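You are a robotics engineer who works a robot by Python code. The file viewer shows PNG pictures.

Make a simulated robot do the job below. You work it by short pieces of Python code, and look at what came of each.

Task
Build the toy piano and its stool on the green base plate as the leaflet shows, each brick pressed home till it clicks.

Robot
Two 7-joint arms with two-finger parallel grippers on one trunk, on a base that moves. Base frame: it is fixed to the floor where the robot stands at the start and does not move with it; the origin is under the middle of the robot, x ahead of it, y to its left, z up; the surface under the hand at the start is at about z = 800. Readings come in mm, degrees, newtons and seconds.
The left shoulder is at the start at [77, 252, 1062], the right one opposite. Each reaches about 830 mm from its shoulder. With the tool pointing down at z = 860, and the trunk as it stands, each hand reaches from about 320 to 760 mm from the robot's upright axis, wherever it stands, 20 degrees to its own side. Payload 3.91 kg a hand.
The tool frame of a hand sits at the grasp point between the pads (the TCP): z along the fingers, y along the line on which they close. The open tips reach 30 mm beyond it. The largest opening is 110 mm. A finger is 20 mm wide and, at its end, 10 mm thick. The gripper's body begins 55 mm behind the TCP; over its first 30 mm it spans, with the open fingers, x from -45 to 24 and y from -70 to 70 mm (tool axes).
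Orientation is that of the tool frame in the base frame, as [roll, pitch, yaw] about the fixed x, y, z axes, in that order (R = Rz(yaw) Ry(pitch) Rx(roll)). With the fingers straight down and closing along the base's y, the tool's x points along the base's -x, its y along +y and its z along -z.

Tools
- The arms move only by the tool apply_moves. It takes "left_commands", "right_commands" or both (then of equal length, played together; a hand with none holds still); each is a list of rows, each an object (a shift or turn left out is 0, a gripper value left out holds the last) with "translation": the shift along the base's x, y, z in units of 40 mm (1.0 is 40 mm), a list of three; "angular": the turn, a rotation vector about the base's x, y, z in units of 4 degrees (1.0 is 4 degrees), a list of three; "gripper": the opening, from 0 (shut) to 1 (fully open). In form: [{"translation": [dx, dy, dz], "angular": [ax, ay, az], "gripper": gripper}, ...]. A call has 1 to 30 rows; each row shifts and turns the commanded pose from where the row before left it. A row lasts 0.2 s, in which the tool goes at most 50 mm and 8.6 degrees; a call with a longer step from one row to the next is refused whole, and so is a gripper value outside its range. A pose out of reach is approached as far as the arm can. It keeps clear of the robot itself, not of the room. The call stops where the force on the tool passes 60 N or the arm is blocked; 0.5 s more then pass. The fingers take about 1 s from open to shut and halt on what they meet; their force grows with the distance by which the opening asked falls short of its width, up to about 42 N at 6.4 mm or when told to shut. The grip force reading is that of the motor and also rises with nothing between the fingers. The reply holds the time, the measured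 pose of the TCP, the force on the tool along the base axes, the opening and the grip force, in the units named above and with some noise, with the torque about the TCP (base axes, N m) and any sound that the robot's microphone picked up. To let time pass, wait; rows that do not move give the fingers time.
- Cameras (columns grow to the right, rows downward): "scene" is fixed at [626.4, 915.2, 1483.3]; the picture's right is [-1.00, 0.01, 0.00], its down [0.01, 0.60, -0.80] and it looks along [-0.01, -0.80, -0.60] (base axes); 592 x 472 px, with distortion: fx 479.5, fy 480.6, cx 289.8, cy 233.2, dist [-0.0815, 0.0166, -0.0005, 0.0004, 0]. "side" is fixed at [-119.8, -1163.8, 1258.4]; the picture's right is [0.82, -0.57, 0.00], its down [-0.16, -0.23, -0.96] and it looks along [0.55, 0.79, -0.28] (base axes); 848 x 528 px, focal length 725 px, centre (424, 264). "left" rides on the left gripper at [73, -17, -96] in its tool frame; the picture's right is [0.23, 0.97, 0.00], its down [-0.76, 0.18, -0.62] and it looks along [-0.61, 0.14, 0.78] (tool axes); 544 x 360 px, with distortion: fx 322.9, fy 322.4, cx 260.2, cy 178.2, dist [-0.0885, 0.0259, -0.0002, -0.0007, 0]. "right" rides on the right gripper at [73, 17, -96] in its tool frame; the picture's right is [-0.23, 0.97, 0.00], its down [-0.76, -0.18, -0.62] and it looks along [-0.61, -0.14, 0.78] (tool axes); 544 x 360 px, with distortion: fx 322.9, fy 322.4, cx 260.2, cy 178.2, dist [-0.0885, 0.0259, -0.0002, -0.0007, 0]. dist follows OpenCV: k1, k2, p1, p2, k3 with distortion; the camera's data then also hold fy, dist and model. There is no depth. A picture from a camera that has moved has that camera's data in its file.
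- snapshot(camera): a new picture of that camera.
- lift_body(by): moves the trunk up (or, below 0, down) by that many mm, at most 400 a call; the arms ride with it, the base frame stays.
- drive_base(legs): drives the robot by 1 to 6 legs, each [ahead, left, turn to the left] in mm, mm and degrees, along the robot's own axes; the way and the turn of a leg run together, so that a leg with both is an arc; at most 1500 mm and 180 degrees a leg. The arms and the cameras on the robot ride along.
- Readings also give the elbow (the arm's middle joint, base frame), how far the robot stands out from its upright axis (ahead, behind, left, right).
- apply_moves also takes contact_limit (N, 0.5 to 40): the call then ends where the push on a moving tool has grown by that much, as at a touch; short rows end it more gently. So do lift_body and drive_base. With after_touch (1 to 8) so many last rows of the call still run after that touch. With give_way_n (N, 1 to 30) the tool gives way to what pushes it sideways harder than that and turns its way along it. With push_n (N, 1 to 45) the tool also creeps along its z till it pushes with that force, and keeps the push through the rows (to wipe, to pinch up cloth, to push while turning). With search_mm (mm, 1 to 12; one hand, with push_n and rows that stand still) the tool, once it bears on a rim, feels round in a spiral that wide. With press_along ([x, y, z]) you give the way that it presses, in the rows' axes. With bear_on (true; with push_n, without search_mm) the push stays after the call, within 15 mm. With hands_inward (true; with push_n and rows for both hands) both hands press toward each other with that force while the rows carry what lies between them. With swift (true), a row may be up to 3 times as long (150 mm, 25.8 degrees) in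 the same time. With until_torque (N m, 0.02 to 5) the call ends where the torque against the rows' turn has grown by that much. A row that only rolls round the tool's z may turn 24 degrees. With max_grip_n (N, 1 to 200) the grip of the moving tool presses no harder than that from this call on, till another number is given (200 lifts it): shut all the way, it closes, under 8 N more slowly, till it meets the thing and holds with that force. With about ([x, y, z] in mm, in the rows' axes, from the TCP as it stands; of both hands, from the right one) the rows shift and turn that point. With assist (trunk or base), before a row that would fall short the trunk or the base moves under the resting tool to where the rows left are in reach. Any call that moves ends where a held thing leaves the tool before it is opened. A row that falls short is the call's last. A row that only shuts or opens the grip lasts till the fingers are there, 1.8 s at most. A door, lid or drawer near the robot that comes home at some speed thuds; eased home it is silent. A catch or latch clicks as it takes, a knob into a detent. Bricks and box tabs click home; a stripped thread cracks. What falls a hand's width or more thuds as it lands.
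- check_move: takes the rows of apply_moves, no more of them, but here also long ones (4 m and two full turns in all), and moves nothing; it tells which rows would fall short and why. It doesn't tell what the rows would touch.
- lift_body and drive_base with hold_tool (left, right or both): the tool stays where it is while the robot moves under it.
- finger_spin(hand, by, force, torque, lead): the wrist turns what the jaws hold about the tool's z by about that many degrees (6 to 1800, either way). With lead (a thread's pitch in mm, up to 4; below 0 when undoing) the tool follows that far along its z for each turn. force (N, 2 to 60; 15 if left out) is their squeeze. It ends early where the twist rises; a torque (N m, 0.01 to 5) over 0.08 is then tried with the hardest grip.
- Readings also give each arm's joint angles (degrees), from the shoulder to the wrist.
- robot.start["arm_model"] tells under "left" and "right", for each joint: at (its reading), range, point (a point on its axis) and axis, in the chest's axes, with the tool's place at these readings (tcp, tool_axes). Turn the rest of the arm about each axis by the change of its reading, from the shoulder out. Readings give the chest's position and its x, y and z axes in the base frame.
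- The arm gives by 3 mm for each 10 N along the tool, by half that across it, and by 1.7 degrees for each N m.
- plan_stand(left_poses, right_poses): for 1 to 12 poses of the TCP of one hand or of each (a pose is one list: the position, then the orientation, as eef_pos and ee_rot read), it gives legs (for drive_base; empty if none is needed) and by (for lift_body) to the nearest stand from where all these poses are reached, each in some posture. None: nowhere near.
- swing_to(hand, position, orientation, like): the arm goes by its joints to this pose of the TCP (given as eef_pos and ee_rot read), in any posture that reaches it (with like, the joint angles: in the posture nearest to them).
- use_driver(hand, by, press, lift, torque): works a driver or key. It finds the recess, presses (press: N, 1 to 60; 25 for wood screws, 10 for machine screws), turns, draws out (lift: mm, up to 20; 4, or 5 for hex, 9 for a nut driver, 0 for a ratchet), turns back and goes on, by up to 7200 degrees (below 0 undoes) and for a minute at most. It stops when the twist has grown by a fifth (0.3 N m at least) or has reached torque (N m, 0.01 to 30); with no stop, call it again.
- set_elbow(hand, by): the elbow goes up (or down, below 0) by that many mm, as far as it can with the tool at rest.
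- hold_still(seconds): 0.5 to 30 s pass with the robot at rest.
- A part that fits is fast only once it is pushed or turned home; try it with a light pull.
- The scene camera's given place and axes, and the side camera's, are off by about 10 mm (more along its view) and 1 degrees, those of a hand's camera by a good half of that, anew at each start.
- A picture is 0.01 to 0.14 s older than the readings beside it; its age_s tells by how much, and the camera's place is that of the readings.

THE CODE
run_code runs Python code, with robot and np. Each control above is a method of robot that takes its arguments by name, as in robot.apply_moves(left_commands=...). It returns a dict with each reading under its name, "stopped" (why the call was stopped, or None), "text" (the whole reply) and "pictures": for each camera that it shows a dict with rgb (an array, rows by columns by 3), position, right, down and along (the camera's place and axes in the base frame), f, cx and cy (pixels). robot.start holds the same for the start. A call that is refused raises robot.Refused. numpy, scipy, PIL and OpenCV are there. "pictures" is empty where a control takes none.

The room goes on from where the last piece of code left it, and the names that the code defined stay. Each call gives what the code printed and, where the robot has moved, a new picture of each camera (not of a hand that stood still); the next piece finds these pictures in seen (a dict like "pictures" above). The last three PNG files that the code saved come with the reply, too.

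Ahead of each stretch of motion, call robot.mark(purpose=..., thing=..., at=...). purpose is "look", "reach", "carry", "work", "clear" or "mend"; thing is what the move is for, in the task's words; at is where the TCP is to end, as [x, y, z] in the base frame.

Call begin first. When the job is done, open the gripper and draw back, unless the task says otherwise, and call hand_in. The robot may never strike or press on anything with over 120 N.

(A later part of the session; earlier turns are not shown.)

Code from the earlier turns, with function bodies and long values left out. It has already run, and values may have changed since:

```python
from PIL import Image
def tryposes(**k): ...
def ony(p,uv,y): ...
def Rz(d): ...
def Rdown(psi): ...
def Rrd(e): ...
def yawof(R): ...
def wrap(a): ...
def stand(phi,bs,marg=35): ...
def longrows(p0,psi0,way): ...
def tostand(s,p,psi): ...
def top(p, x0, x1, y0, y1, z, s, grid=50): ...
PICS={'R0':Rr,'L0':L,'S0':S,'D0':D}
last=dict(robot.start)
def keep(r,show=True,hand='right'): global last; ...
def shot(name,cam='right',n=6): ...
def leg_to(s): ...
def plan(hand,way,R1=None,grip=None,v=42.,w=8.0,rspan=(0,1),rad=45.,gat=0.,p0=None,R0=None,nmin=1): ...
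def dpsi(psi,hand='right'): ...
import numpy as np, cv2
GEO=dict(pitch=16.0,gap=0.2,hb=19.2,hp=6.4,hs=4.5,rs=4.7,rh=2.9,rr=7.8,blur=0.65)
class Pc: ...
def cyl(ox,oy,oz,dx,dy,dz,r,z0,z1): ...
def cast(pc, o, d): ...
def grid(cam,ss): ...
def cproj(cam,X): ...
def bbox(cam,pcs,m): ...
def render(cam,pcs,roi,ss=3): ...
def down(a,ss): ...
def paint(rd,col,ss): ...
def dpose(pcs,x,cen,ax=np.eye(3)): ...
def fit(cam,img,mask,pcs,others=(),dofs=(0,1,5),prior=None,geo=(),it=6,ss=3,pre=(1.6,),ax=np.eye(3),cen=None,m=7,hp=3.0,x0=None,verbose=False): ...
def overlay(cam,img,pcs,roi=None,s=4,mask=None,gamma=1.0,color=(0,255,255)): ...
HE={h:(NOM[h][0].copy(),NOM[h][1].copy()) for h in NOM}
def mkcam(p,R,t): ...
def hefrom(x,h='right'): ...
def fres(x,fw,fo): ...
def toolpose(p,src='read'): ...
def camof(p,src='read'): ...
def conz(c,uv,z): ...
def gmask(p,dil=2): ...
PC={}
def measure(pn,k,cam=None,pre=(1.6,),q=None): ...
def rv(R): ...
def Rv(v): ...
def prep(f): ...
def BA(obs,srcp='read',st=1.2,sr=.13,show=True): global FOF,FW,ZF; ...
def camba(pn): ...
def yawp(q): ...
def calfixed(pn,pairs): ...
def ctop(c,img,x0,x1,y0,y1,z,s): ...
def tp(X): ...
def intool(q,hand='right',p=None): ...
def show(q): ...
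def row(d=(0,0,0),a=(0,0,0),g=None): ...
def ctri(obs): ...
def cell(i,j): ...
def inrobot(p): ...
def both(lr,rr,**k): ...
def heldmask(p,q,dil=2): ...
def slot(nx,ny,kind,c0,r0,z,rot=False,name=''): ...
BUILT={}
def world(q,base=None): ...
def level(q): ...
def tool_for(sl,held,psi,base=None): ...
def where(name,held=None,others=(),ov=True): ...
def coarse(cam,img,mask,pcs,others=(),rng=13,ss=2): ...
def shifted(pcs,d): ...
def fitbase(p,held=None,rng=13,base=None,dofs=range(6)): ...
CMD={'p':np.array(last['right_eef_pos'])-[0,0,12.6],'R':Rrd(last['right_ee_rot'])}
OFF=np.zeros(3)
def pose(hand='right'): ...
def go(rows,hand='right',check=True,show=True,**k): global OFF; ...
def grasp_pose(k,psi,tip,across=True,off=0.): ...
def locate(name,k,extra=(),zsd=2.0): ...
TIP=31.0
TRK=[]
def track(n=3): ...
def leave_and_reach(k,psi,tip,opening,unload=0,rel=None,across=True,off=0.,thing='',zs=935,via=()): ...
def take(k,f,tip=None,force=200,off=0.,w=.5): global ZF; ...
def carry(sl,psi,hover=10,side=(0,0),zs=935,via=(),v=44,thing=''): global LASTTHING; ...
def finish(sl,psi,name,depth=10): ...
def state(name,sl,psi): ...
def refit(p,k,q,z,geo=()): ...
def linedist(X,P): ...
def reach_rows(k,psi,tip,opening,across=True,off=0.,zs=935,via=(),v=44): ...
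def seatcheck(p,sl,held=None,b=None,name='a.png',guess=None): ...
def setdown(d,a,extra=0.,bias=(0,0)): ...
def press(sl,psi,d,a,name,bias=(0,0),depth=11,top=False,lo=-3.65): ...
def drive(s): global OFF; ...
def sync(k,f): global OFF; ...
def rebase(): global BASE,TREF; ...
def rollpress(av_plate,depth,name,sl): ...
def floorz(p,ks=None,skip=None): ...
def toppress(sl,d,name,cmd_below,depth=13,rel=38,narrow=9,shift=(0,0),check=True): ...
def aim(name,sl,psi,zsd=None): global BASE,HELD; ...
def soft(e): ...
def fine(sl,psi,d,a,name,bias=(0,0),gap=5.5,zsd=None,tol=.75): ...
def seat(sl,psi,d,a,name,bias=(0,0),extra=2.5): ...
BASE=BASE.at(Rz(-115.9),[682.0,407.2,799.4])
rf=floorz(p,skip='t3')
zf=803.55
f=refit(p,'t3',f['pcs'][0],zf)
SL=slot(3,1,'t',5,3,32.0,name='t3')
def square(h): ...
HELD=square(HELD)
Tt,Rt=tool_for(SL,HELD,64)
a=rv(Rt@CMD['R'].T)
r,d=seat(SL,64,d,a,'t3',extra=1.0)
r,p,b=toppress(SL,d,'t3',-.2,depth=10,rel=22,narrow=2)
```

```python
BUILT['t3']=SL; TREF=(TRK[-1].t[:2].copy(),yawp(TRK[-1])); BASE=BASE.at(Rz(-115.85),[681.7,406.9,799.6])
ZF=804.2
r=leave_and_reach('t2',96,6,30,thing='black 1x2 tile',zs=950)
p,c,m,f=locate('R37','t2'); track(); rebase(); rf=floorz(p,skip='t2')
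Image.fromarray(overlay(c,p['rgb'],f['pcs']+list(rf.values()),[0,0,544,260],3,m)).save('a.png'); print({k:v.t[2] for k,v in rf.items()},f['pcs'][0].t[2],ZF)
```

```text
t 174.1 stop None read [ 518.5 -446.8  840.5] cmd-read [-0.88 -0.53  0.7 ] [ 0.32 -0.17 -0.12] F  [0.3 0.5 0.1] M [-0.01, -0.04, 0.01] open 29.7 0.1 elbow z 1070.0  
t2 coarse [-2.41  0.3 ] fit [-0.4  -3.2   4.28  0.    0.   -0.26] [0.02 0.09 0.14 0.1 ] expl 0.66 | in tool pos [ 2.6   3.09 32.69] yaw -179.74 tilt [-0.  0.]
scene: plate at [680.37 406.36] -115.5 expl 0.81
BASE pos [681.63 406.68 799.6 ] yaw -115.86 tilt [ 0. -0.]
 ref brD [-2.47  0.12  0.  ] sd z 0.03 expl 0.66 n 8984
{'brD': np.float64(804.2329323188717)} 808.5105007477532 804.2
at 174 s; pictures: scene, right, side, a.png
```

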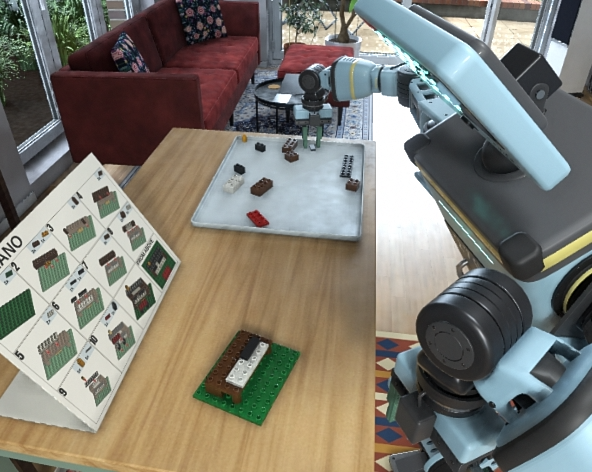

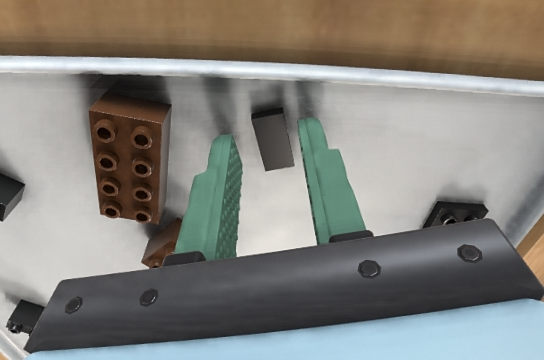

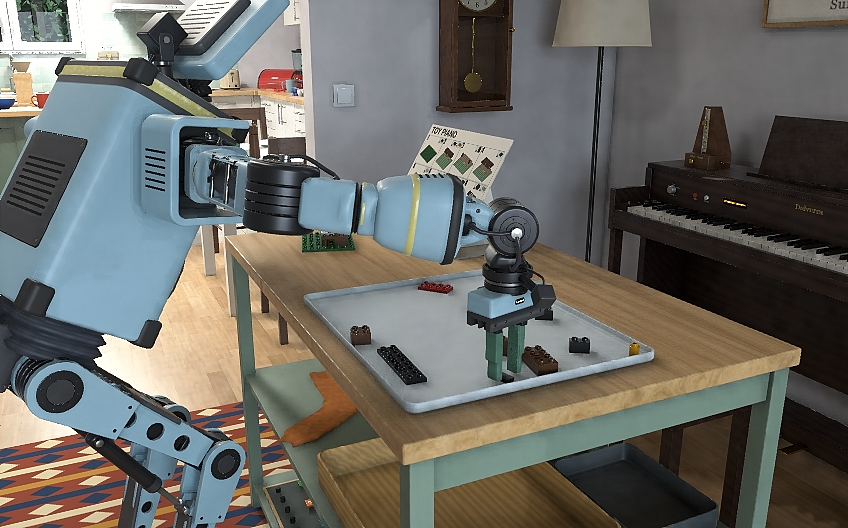

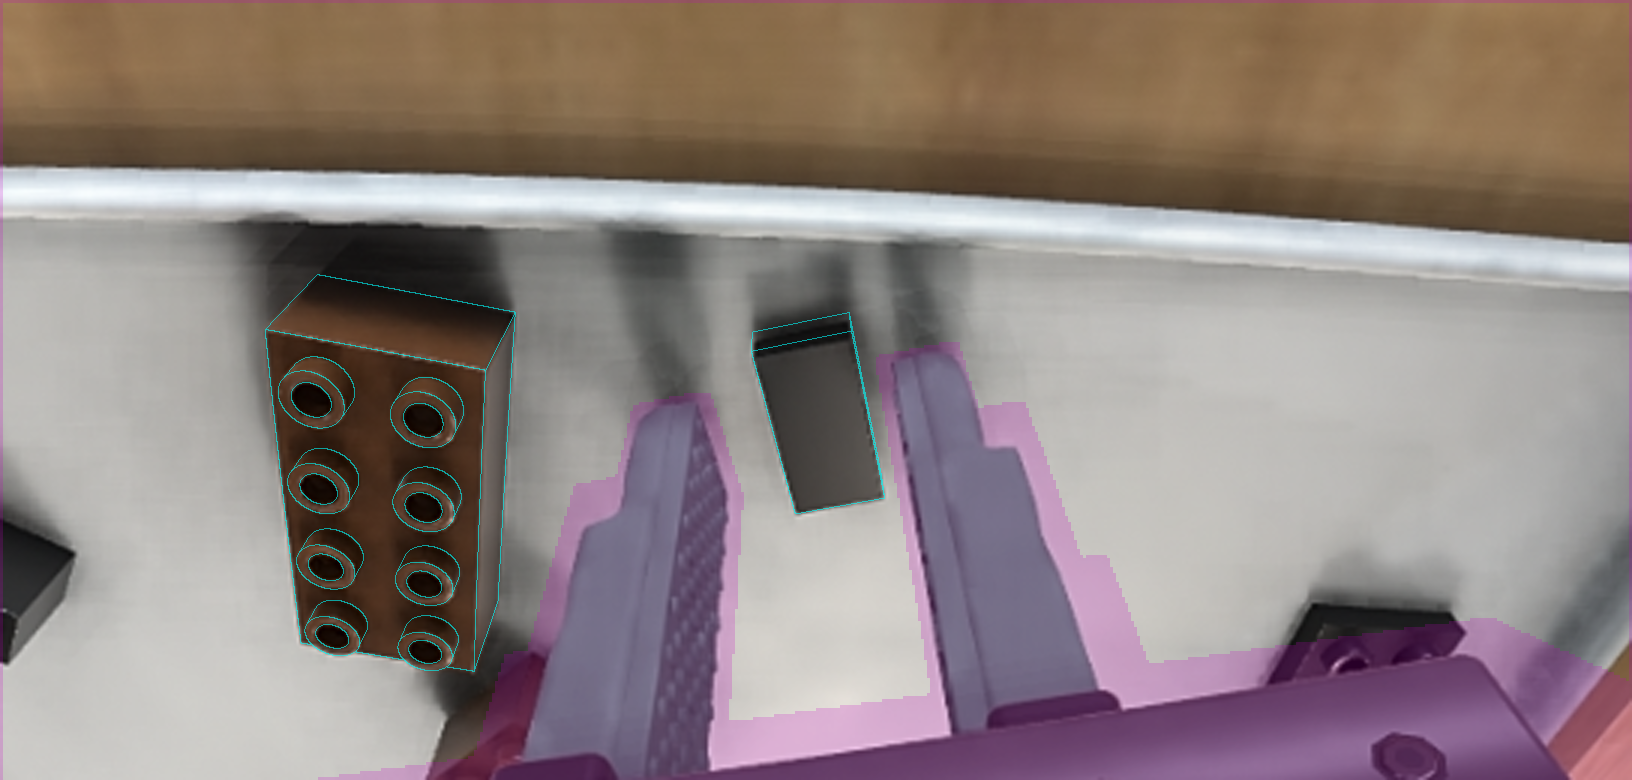

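```python
_aim=aim
def aim(name,sl,psi,zsd=None):
    global HELD
    d,a=_aim(name,sl,psi,zsd)
    if HELD.kind=='t' or (HELD.kind=='b' and HELD.ny==1):
        HELD=square(HELD); Tt,Rt=tool_for(sl,HELD,psi); d=Tt-CMD['p']; a=rv(Rt@CMD['R'].T); print(' squared',show(HELD),BASE.R.T@d,a)
    return d,a
f=refit(p,'t2',f['pcs'][0],804.23); PC['brD']=rf['brD']
HELD=square(take('t2',f,tip=2.0,force=25,w=0))
SL=slot(2,1,'t',2,3,32.0,name='t2')
r=carry(SL,64,hover=9,thing='black 1x2 tile',zs=950)
d,a=aim('R38',SL,64,zsd=0)
d,a=fine(SL,64,d,a,'t2',zsd=0)
p=PICS['t2_f0']; ch=mkcam(p,*HE['right']); Image.fromarray(overlay(camof(p),p['rgb'],[HELD.moved(p['R'],p['T'])]+[world(q) for q in BUILT.values()],[200,20,340,200],6,gmask(p,1),gamma=.6)).save('b.png')
```

```text
refit t2 pos [-0.57  2.53 36.97] yaw 179.80 tilt [-0.  0.] 0.64
t 175.4 stop None read [ 516.7 -446.9  836.3] cmd-read [-1.65 -0.11  0.93] [ 0.33 -0.27 -0.21] F  [-1.2  0.  -0.3] M [-0.03, -0.02, 0.0] open 14.6 25.3 elbow z 1072.2  
held pos [-0.06 -0.44 33.  ] yaw 179.93 tilt [-0.  0.] 0.29 z free [ 0.03 -0.05 -0.15] 0.36
t 181.0 stop None read [705.2 433.9 880.2] cmd-read [-2.38 -2.   -0.2 ] [ 0.05 -0.36 -0.36] F  [ 0.3 -0.3 -0.2] M [0.0, 0.04, 0.03] open 14.6 24.8 elbow z 1048.7  
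base coarse [-0.35 -0.45] fit [-0.12 -0.09  0.   -0.36 -0.19 -0.24] expl 0.68 pos [681.2  406.08 799.6 ] yaw -116.10 tilt [-0.19  0.36]
held now [-0.04 -0.17  0.    0.    0.    0.04] [0.01 0.08 0.19] 0.83
to seat [-0.64 -0.23 -9.09] plate axes [ 0.45 -0.53 -9.09] [-0.36 -0.19 -0.22]
 squared pos [-0.08  0.07 33.  ] yaw -180.00 tilt [0. 0.] [ 0.74 -0.05 -9.  ] [ 0.   -0.   -0.24]
t 181.9 stop None read [704.9 432.3 875.3] cmd-read [-2.3  -0.79  1.2 ] [ 0.05 -0.36 -0.55] F  [ 0.3  0.  -0.2] M [-0.03, 0.0, 0.03] open 14.6 24.8 elbow z 1045.3  
base coarse [-0.17  1.58] fit [-0.18 -0.78  1.03 -0.35 -0.19 -0.22] expl 0.69 pos [680.85 406.88 800.63] yaw -116.32 tilt [-0.19  0.35]
held now [-0.2   0.27  0.    0.    0.   -0.6 ] [0.04 0.08 0.35] 0.65
to seat [-0.53  0.69 -4.55] plate axes [-0.4  -0.8  -4.54] [-0.35 -0.19 -0.57]
 squared pos [-0.18  0.07 33.  ] yaw 180.00 tilt [0. 0.] [-0.13 -0.56 -4.47] [ 0.   -0.   -0.27]
at 182 s; pictures: scene, right, side, a.png, b.png
```

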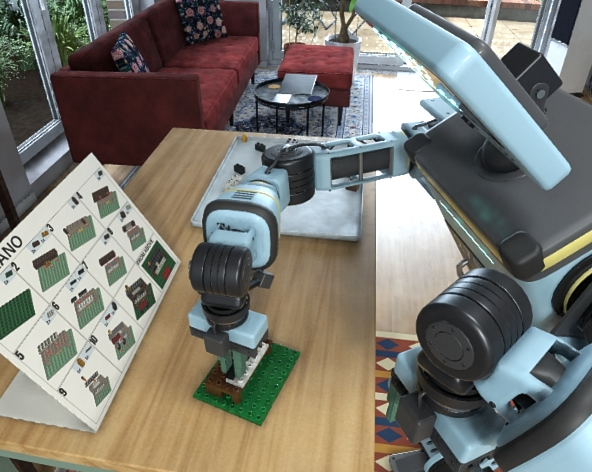

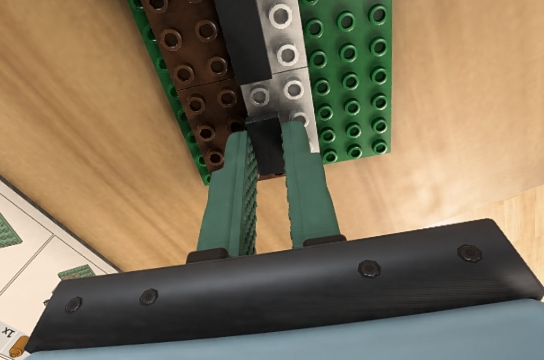

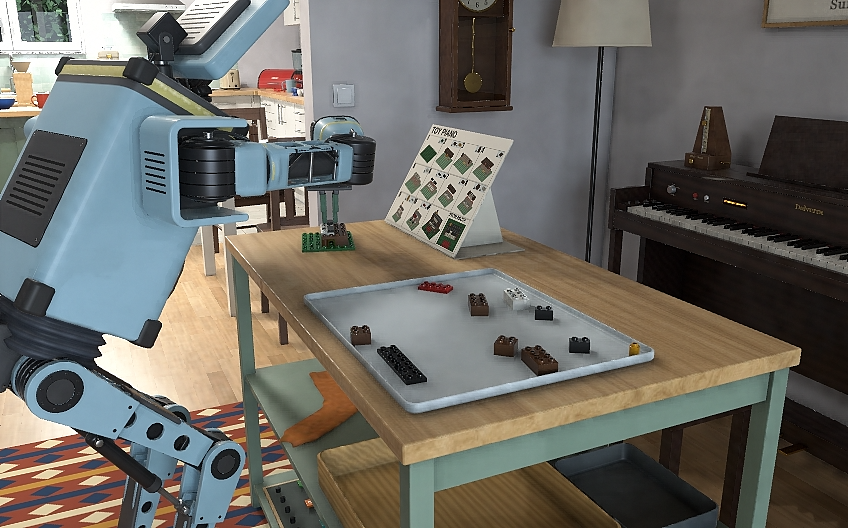

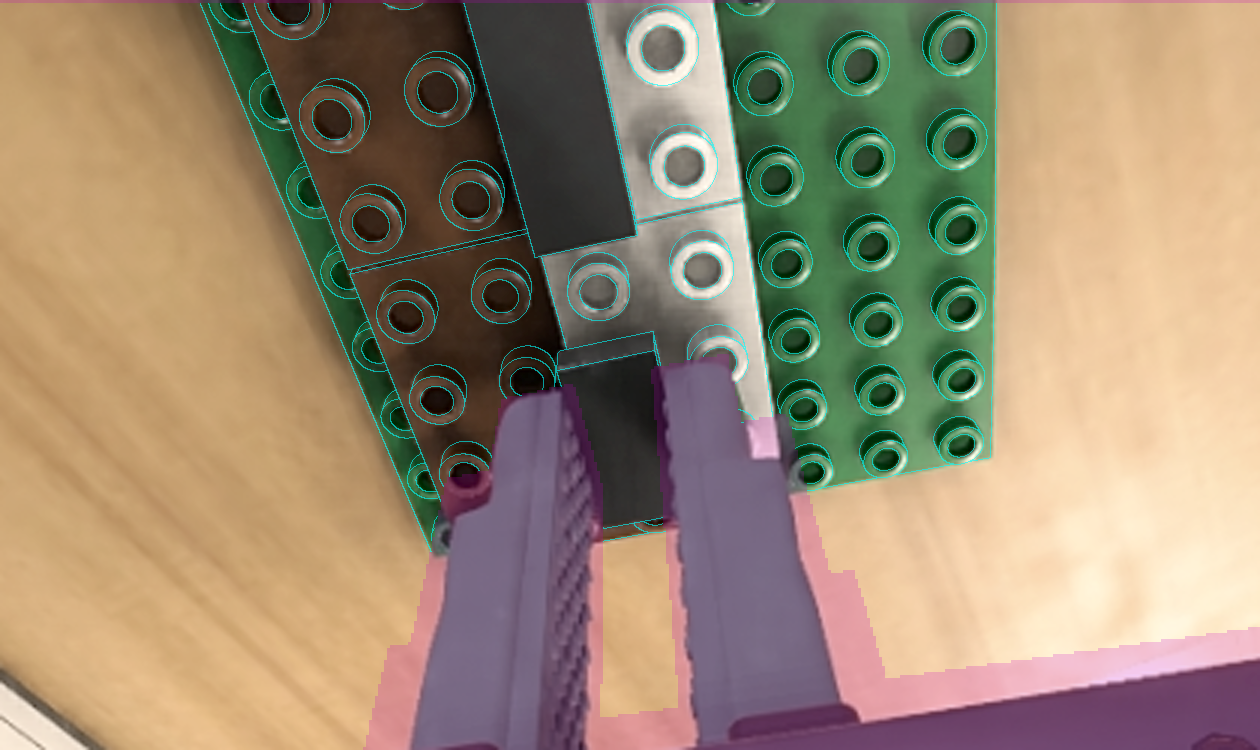

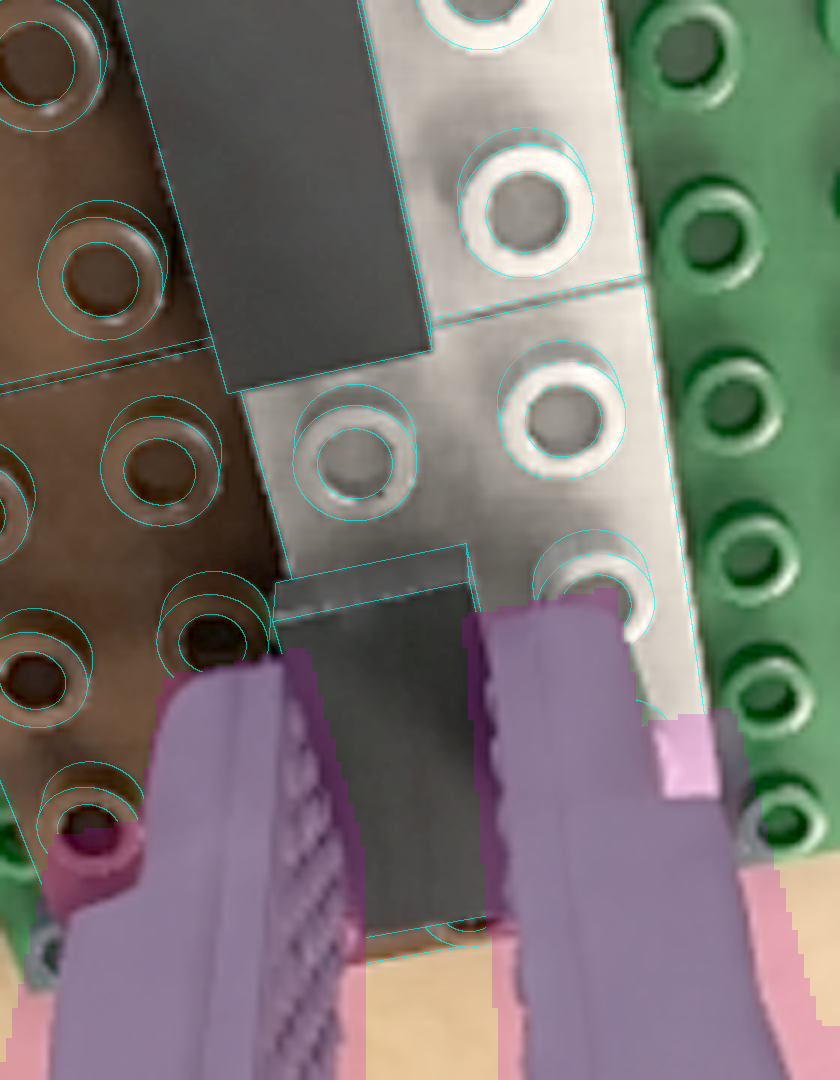

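```python
def aim(name,sl,psi,zsd=None):
    global BASE,HELD,BRAW
    p=shot(name); b,f,c,m=fitbase(p,HELD); BASE=level(b); BRAW=b; T,R=pose()
    big=HELD.kind!='t' and HELD.nx*HELD.ny>=4; thin=HELD.ny==1 and HELD.kind!='r'
    if zsd is None: zsd=1.0 if big else 0
    dofs=(0,) if thin else (0,1)+((2,) if zsd else ())+((5,) if HELD.kind!='r' else ())
    g=fit(c,p['rgb'],gmask(p,1),[HELD.moved(R,T)],f['pcs'],dofs=dofs,pre=(),prior=[1,1,zsd or 1,1,1,1],ax=R)
    print('held now',g['x'],g['sd'],round(g['expl'],2))
    if g['expl']>.3 and np.abs(g['x']).max()<1.6:
        w=.85 if big else .5; x=g['x']*w; HELD=dpose([HELD],x,HELD.t+HELD.R[:,2]*HELD.h)[0]
    Tt,Rt=tool_for(sl,HELD,psi if HELD.kind!='r' else yawof(R),b); a=rv(Rt@p['R'].T)
    d=world(sl,b).t-(R@HELD.t+T); print('to seat',d,'plate axes',b.R.T@d,a)
    Image.fromarray(overlay(c,p['rgb'],[HELD.moved(R,T)]+f['pcs'],[60,0,480,250],3,gmask(p,1),gamma=.8)).save('a.png')
    return d,a
def state(name,sl,psi):
    p=shot(name); p['T']=CMD['p']*[1,1,0]+[0,0,last['right_eef_pos'][2]+OFF[2]]
    b,f,c,m=fitbase(p,HELD,rng=11)
    g=fit(c,p['rgb'],gmask(p,1),[HELD.moved(p['R'],p['T'])],f['pcs'],dofs=(0,1,2,3,4,5) if HELD.kind!='r' else (0,1,2),pre=(),prior=[1,1,1,1,1,1],ax=p['R'])
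    Tt,Rt=tool_for(sl,HELD,psi if HELD.kind!='r' else yawof(p['R']),b); d=world(sl,b).t-(p['R']@HELD.t+p['T'])
    print('to seat',d,'plate axes',b.R.T@d,rv(Rt@p['R'].T),'| slip',g['x'],round(g['expl'],2))
    return d
d,a=aim('t2_f0b',SL,64,zsd=0)
r,d=seat(SL,64,d,a,'t2',extra=1.0)
```

```text
base coarse [0. 0.] fit [-0.01 -0.04  0.08 -0.38 -0.18 -0.01] expl 0.68 pos [680.84 406.83 800.71] yaw -116.33 tilt [-0.18  0.38]
held now [-0.08  0.    0.    0.    0.    0.  ] [0.04] 0.66
to seat [-0.55  0.48 -4.49] plate axes [-0.2  -0.73 -4.48] [-0.38 -0.18 -0.28]
t 183.0 stop None read [704.8 432.3 875.1] cmd-read [-2.53 -0.5  -2.89] [-0.04 -0.31 -0.22] F  [ 0.1 -0.5  8.8] M [-0.04, -0.03, -0.03] open 14.6 25.1 elbow z 1045.3  
base coarse [-0.42  0.34] fit [ 0.22 -0.27  0.18 -0.45 -0.1   0.4 ] expl 0.69 pos [680.62 406.9  800.89] yaw -115.93 tilt [-0.1   0.45]
to seat [-0.56  0.45 -4.17] plate axes [-0.19 -0.72 -4.17] [-0.45 -0.1   0.28] | slip [-0.01  0.18  0.02  0.66  0.89 -0.39] 0.67
at 183 s; pictures: scene, side, a.png
```

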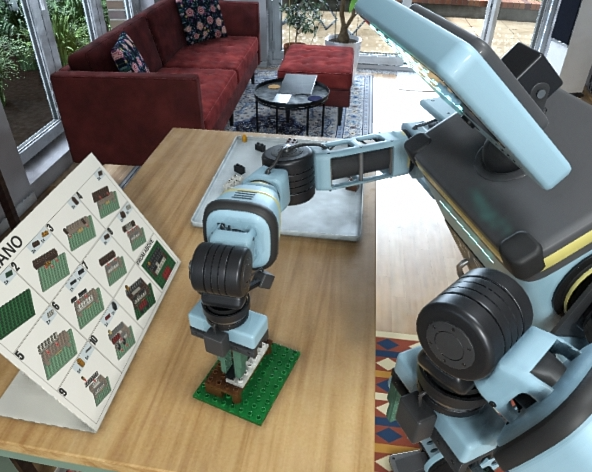

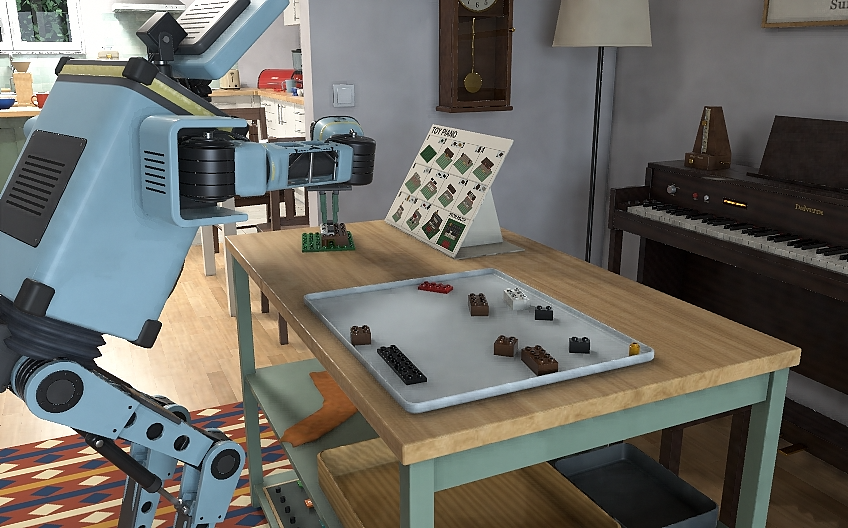

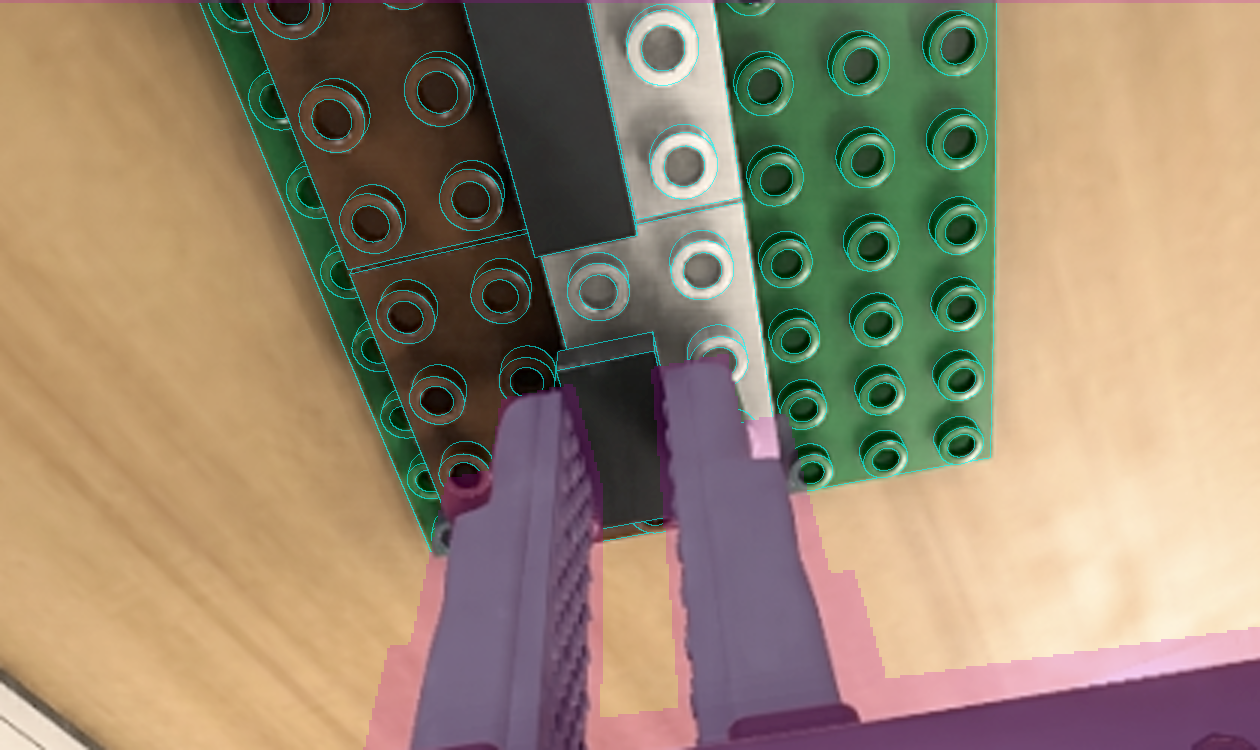

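```python
def nudge(sl,psi,d,name,up,gain=.9,down=None):
    e=np.r_[d[:2]*gain,0]; down=down or up
    rows=[row([0,0,up*.75]),row(e+[0,0,up*.25]),row()]+[row([0,0,-1.1])]*2+[row([0,0,-(down-2.2)])]
    r=go(rows,check=False); return r,state(name,sl,psi)
r,d=nudge(SL,64,d,'t2_s2',4.8)
```

```text
t 184.5 stop None read [703.2 432.8 872.4] cmd-read [-1.44 -0.59 -0.19] [ 0.05 -0.36 -0.22] F  [-0.4  0.2  3.9] M [0.0, 0.0, 0.06] open 14.6 24.9 elbow z 1045.9  
base coarse [-0.76 -0.1 ] fit [ 0.58  0.17 -1.03 -0.41 -0.09  0.34] expl 0.68 pos [680.65 406.91 799.68] yaw -116.00 tilt [-0.09  0.41]
to seat [ 0.01 -0.   -2.67] plate axes [-0.02 -0.01 -2.67] [-0.41 -0.09  0.22] | slip [ 0.4   0.31 -0.89  0.36  0.41 -0.79] 0.69
at 184 s; pictures: scene, side
```

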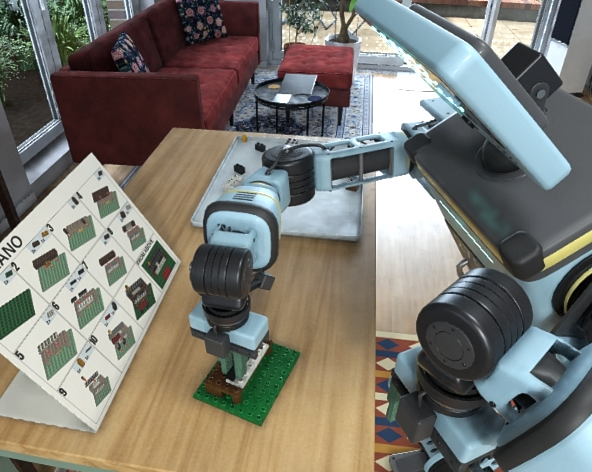

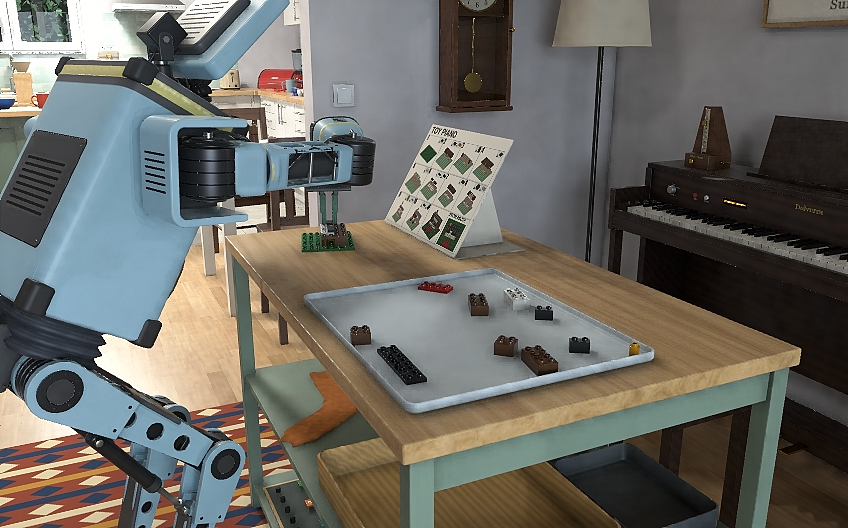

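```python
r,p,b=toppress(SL,d,'t2',-.2,depth=9,rel=22,narrow=4); g=seatcheck(p,SL,b=b)
```

```text
t 187.8 stop None read [703.9 433.8 875.1] cmd-read [-2.14 -1.59 -7.69] [ 0.    0.   -0.22] F [-0.01, -1.06, 15.66] [-0.2 -1.2 15.9] M [-0.01, -0.02, 0.02] open 3.4 0.2 elbow z 1044.5 HEARD click
scene: plate at [680.17 406.55] -115.44 expl 0.72
base coarse [-0.43  0.34] fit [ 0.2  -0.35  0.34 -0.29  0.05  0.63] expl 0.7 pos [680.58 406.85 801.05] yaw -115.70 tilt [0.05 0.29]
tips above the seated top -0.4041356105817613
piece-slot (plate axes) [ 1.12  0.08  2.2   1.11 -1.04 -0.53] sd [0.12 0.09 0.24 0.74 0.56 0.47] expl 0.71 corner heights [1.77 2.07 2.33 2.63]
 height only [-0.14  0.32 -1.5 ] 0.71
at 188 s; pictures: scene, right, side, a.png
```

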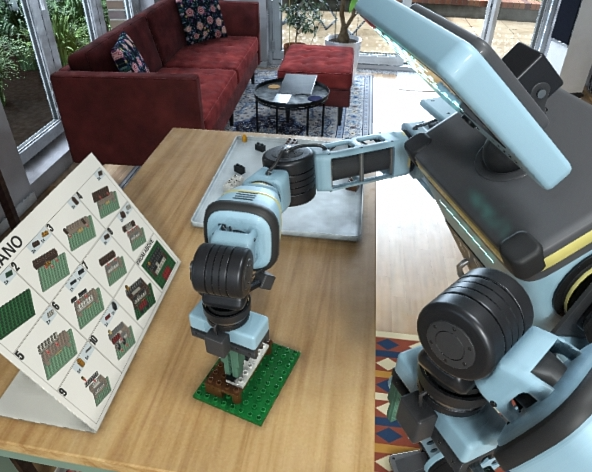

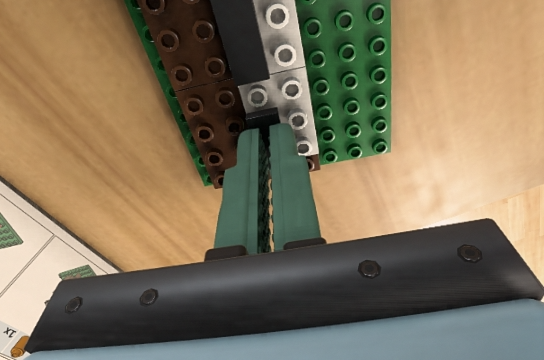

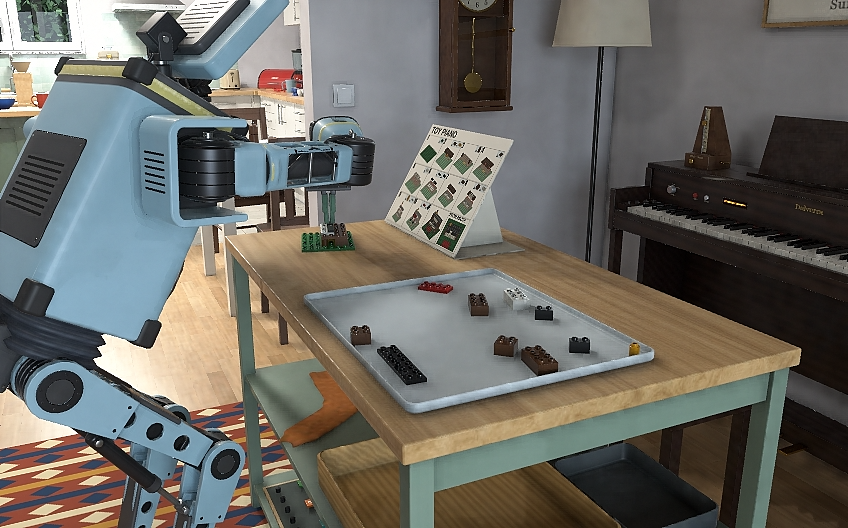

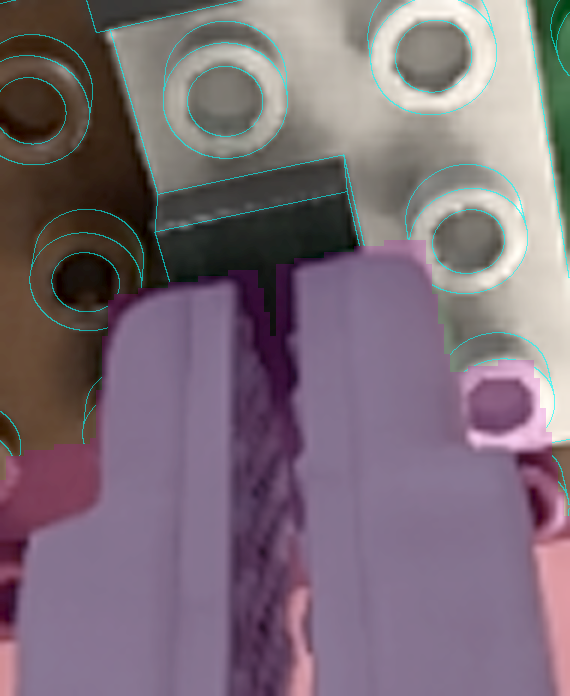

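```python
BUILT['t2']=SL; TREF=(TRK[-1].t[:2].copy(),yawp(TRK[-1])); BASE=BASE.at(Rz(-115.95),[680.9,406.8,799.9])
def fetch(k,psi,tip,opening,thing,sl,side=(0,0),hover=9,zs=955,force=200,pre=2.,across=True,ppsi=64,unload=0,rel=None,zsd=None,via=()):
    global HELD,SL
    leave_and_reach(k,psi,tip+pre,opening,thing=thing,zs=zs,across=across,unload=unload,rel=rel,via=via)
    p,c,m,f=locate('L_'+k,k); track(); rebase()
    qt=intool(f['pcs'][0])
    Image.fromarray(overlay(c,p['rgb'],f['pcs'],[100,20,440,240],3,m)).save('b.png')
    if not(f['expl']>.3 and np.linalg.norm(qt.t[:2])<5 and abs(qt.t[2]-TIP-tip-pre)<3): print('CHECK'); return None,None
    HELD=take(k,f,tip=tip,force=force,w=.3); SL=sl
    carry(sl,ppsi,hover=hover,side=side,thing=thing,zs=zs,via=via)
    return aim('A_'+k,sl,ppsi,zsd=zsd)
d,a=fetch('brC',57,14.2,46,'brown 2x4 brick',slot(4,2,'b',1,1,25.6,name='brC'),side=(0,3.5))
```

```text
t 192.2 stop None read [ 674.7 -198.1  848.8] cmd-read [-3.44 -2.38  2.6 ] [ 0.28 -0.3  -0.16] F  [ 1.3  0.1 -0.3] M [0.03, -0.02, 0.03] open 46.1 0.0 elbow z 1065.7  
brC coarse [-1.74  0.26] fit [-0.35 -0.78  0.68  0.    0.   -0.09] [0.02 0.02 0.04 0.03] expl 0.68 | in tool pos [ 1.58  1.46 46.49] yaw -179.91 tilt [-0.  0.]
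scene: plate at [679.95 406.6 ] -115.51 expl 0.79
BASE pos [680.68 406.86 799.9 ] yaw -116.02 tilt [ 0. -0.]
t 193.1 stop None read [ 672.  -199.5  848.4] cmd-read [-2.83 -1.51  1.71] [ 0.28 -0.3  -0.25] F  [ 0.1 -0.8  0.3] M [0.03, -0.02, -0.02] open 30.3 42.0 elbow z 1064.4  
held pos [ 0.32  0.12 45.2 ] yaw -180.00 tilt [-0.  0.] 0.64 z free [-0.13 -0.03  0.22] 0.05
t 197.3 stop None read [728.  421.4 884.9] cmd-read [-1.13 -1.13  1.2 ] [ 0.14 -0.18 -0.12] F  [-0.3  0.6 -1.2] M [-0.01, 0.0, -0.03] open 30.3 41.5 elbow z 1051.5  
base coarse [ 0.45 -0.35] fit [-0.05 -0.32  0.38 -0.17  0.1   0.3 ] expl 0.71 pos [681.07 406.15 800.28] yaw -115.72 tilt [0.1  0.17]
held now [-0.1   0.02  0.06  0.    0.    0.25] [0.03 0.01 0.05 0.04] 0.6
to seat [-2.81  1.06 -8.68] plate axes [ 0.23 -2.98 -8.68] [-0.17  0.1   0.51]
at 197 s; pictures: scene, right, side, b.png, a.png
```

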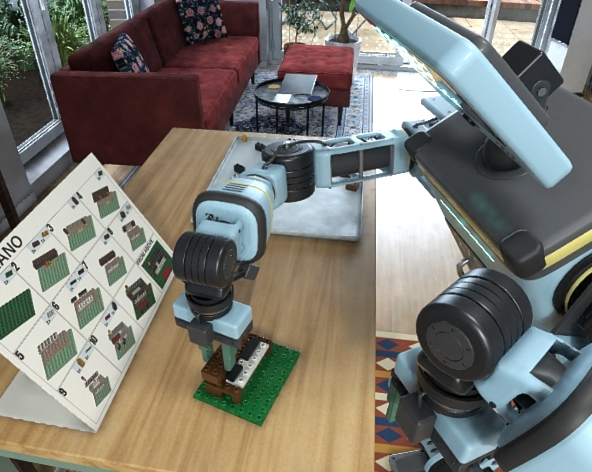

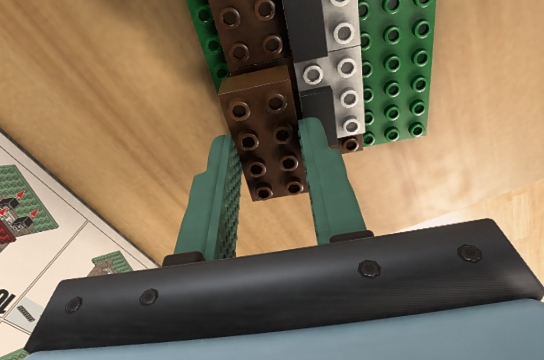

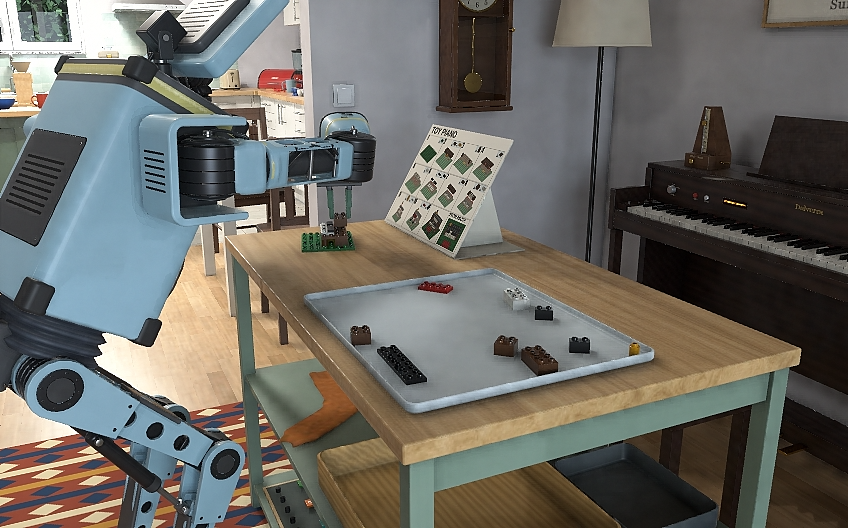

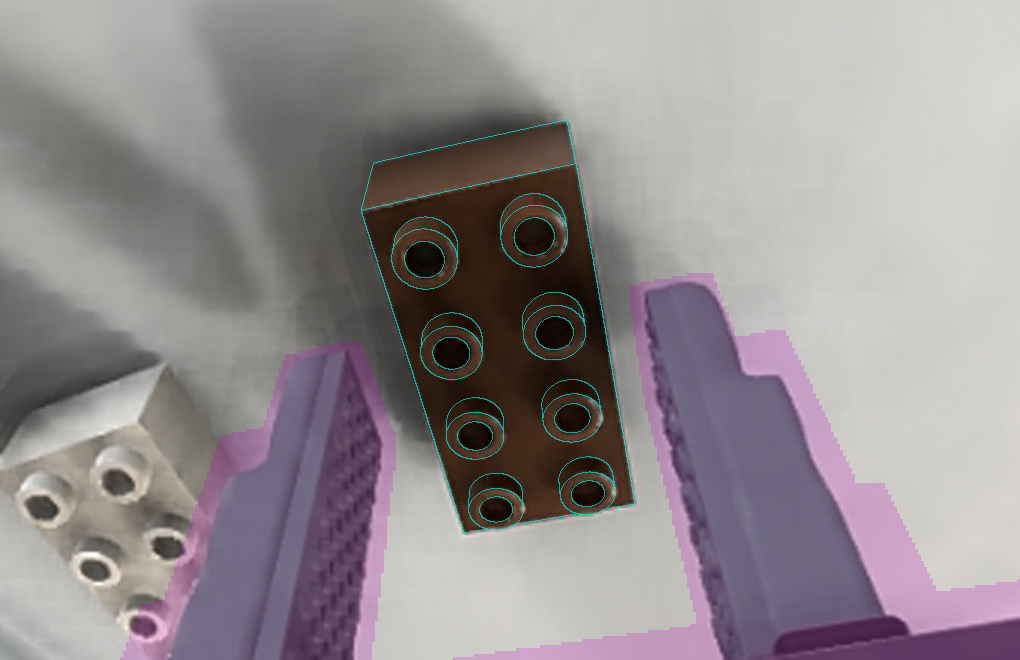

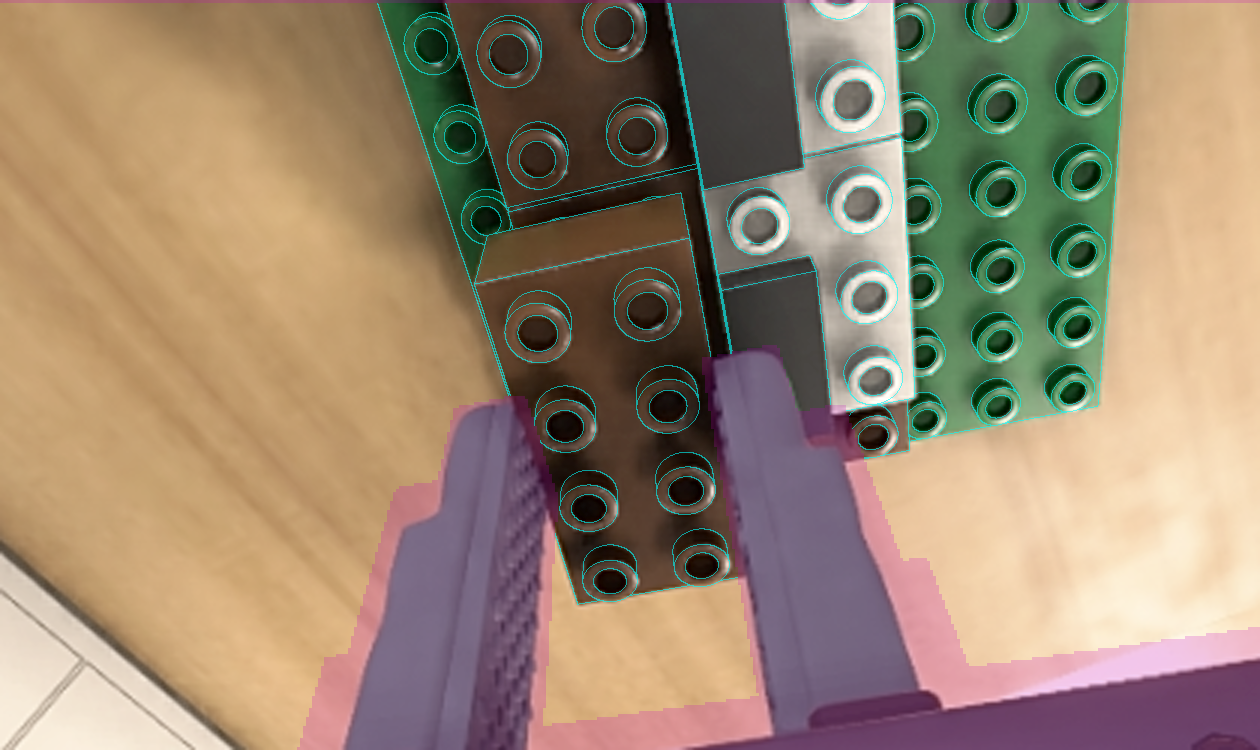

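```python
def seat(sl,psi,d,a,name,bias=(0,0),extra=2.5):
    e=np.array(d,float); e[:2]+=(BASE.R@np.r_[bias,0])[:2]; e[:2]=soft(e[:2]); z0=float(np.clip(-e[2]-5.3,0,.5)); rest=-e[2]-1.2+extra-z0
    rows=[row([e[0],e[1],-z0],[0,0,a[2]*.6])]; first=min(rest,3.); rows+=[row([0,0,-first*w]) for w in(.2,.4,.4)]
    if rest>first: k=int(np.ceil((rest-first)/2.2)); rows+=[row([0,0,-(rest-first)/k])]*k
    r=go(rows,check=False); d=state(name+'_s',sl,psi); return r,d
def engaged(d): return d[2]>-3.72 and np.linalg.norm(d[:2])<.62
def home(d,a,depth,bias=(0,0),zsd=None,psi=64,roll=(0,0,0)):
    n=SL.name
    d,a=fine(SL,psi,d,a,n,bias=bias,gap=5.9,zsd=zsd)
    r,d=seat(SL,psi,d,a,n,bias=bias,extra=1.2)
    if not engaged(d) and np.linalg.norm(d[:2])>=.4: r,d=nudge(SL,psi,d,n+'_s2',4.9)
    if not engaged(d): print('NOT ENGAGED'); return r,d
    r,av,sh=rollpress(roll,depth,n,SL); track(); return r,d
r,d=home(d,a,14.5,bias=(0,.15))
```

```text
t 198.2 stop None read [725.8 421.7 882.3] cmd-read [-1.27 -0.55  1.02] [ 0.09 -0.04 -0.01] F  [-0.8 -0.1 -0.1] M [-0.03, 0.01, 0.02] open 30.3 42.1 elbow z 1049.9  
base coarse [-0.59  1.17] fit [-0.01  0.15 -0.32 -0.15  0.1  -0.05] expl 0.7 pos [680.46 407.48 799.97] yaw -115.77 tilt [0.1  0.15]
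held now [-0.08 -0.03  0.12  0.    0.    0.06] [0.03 0.01 0.05 0.03] 0.63
to seat [-1.11  1.42 -6.11] plate axes [-0.82 -1.61 -6.11] [-0.15  0.1   0.11]
t 198.7 stop None read [724.6 422.9 882.4] cmd-read [-0.84 -0.68  0.71] [ 0.09 -0.04  0.07] F  [-0.5  0.   0.2] M [0.01, 0.0, 0.02] open 30.3 42.1 elbow z 1049.1  
base coarse [ 0.45 -0.34] fit [-0.12 -0.13 -0.04 -0.17  0.11  0.05] expl 0.71 pos [680.79 407.   799.93] yaw -115.72 tilt [0.11 0.17]
held now [-0.01 -0.04  0.02  0.    0.   -0.08] [0.03 0.01 0.05 0.03] 0.64
to seat [-0.06 -0.06 -5.93] plate axes [ 0.06 -0.02 -5.93] [-0.17  0.11  0.01]
t 200.2 stop None read [726.  424.5 878.9] cmd-read [-2.19 -2.36 -1.73] [0.13 0.05 0.08] F  [-0.3 -1.   8. ] M [-0.12, 0.02, -0.04] open 30.3 42.4 elbow z 1051.8  
base coarse [ 0.44 -0.34] fit [-0.22  0.18 -0.54 -0.2   0.16  0.19] expl 0.71 pos [681.   406.84 799.39] yaw -115.53 tilt [0.16 0.2 ]
to seat [ 0.09  0.   -3.02] plate axes [-0.05  0.08 -3.02] [-0.2   0.16  0.19] | slip [-0.09 -0.05  0.17  0.73 -0.13 -0.04] 0.65
t 201.5 stop None read [726.7 423.  875.9] cmd-read [ -2.89  -0.86 -13.23] [-0.05  0.36 -0.02] F [-0.31, -3.15, 25.89] [-0.2 -2.9 26.3] M [-0.09, 0.07, -0.02] open 30.3 42.0 elbow z 1049.4 HEARD click
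base coarse [ 0.43 -0.33] fit [-0.06  0.05 -0.16 -0.33  0.16  0.25] expl 0.71 pos [681.15 406.7  799.77] yaw -115.46 tilt [0.16 0.33]
piece-slot (plate axes) [ 0.17 -0.07 -0.1   0.57  0.09 -0.1 ] sd [0.04 0.02 0.06 0.08 0.05 0.03] expl 0.65 corner heights [-0.2   0.11 -0.3   0.01]
 height only [-0.37  0.31  0.26] 0.64
scene: plate at [680.56 406.52] -115.35 expl 0.79
at 202 s; pictures: scene, right, side, a.png
```

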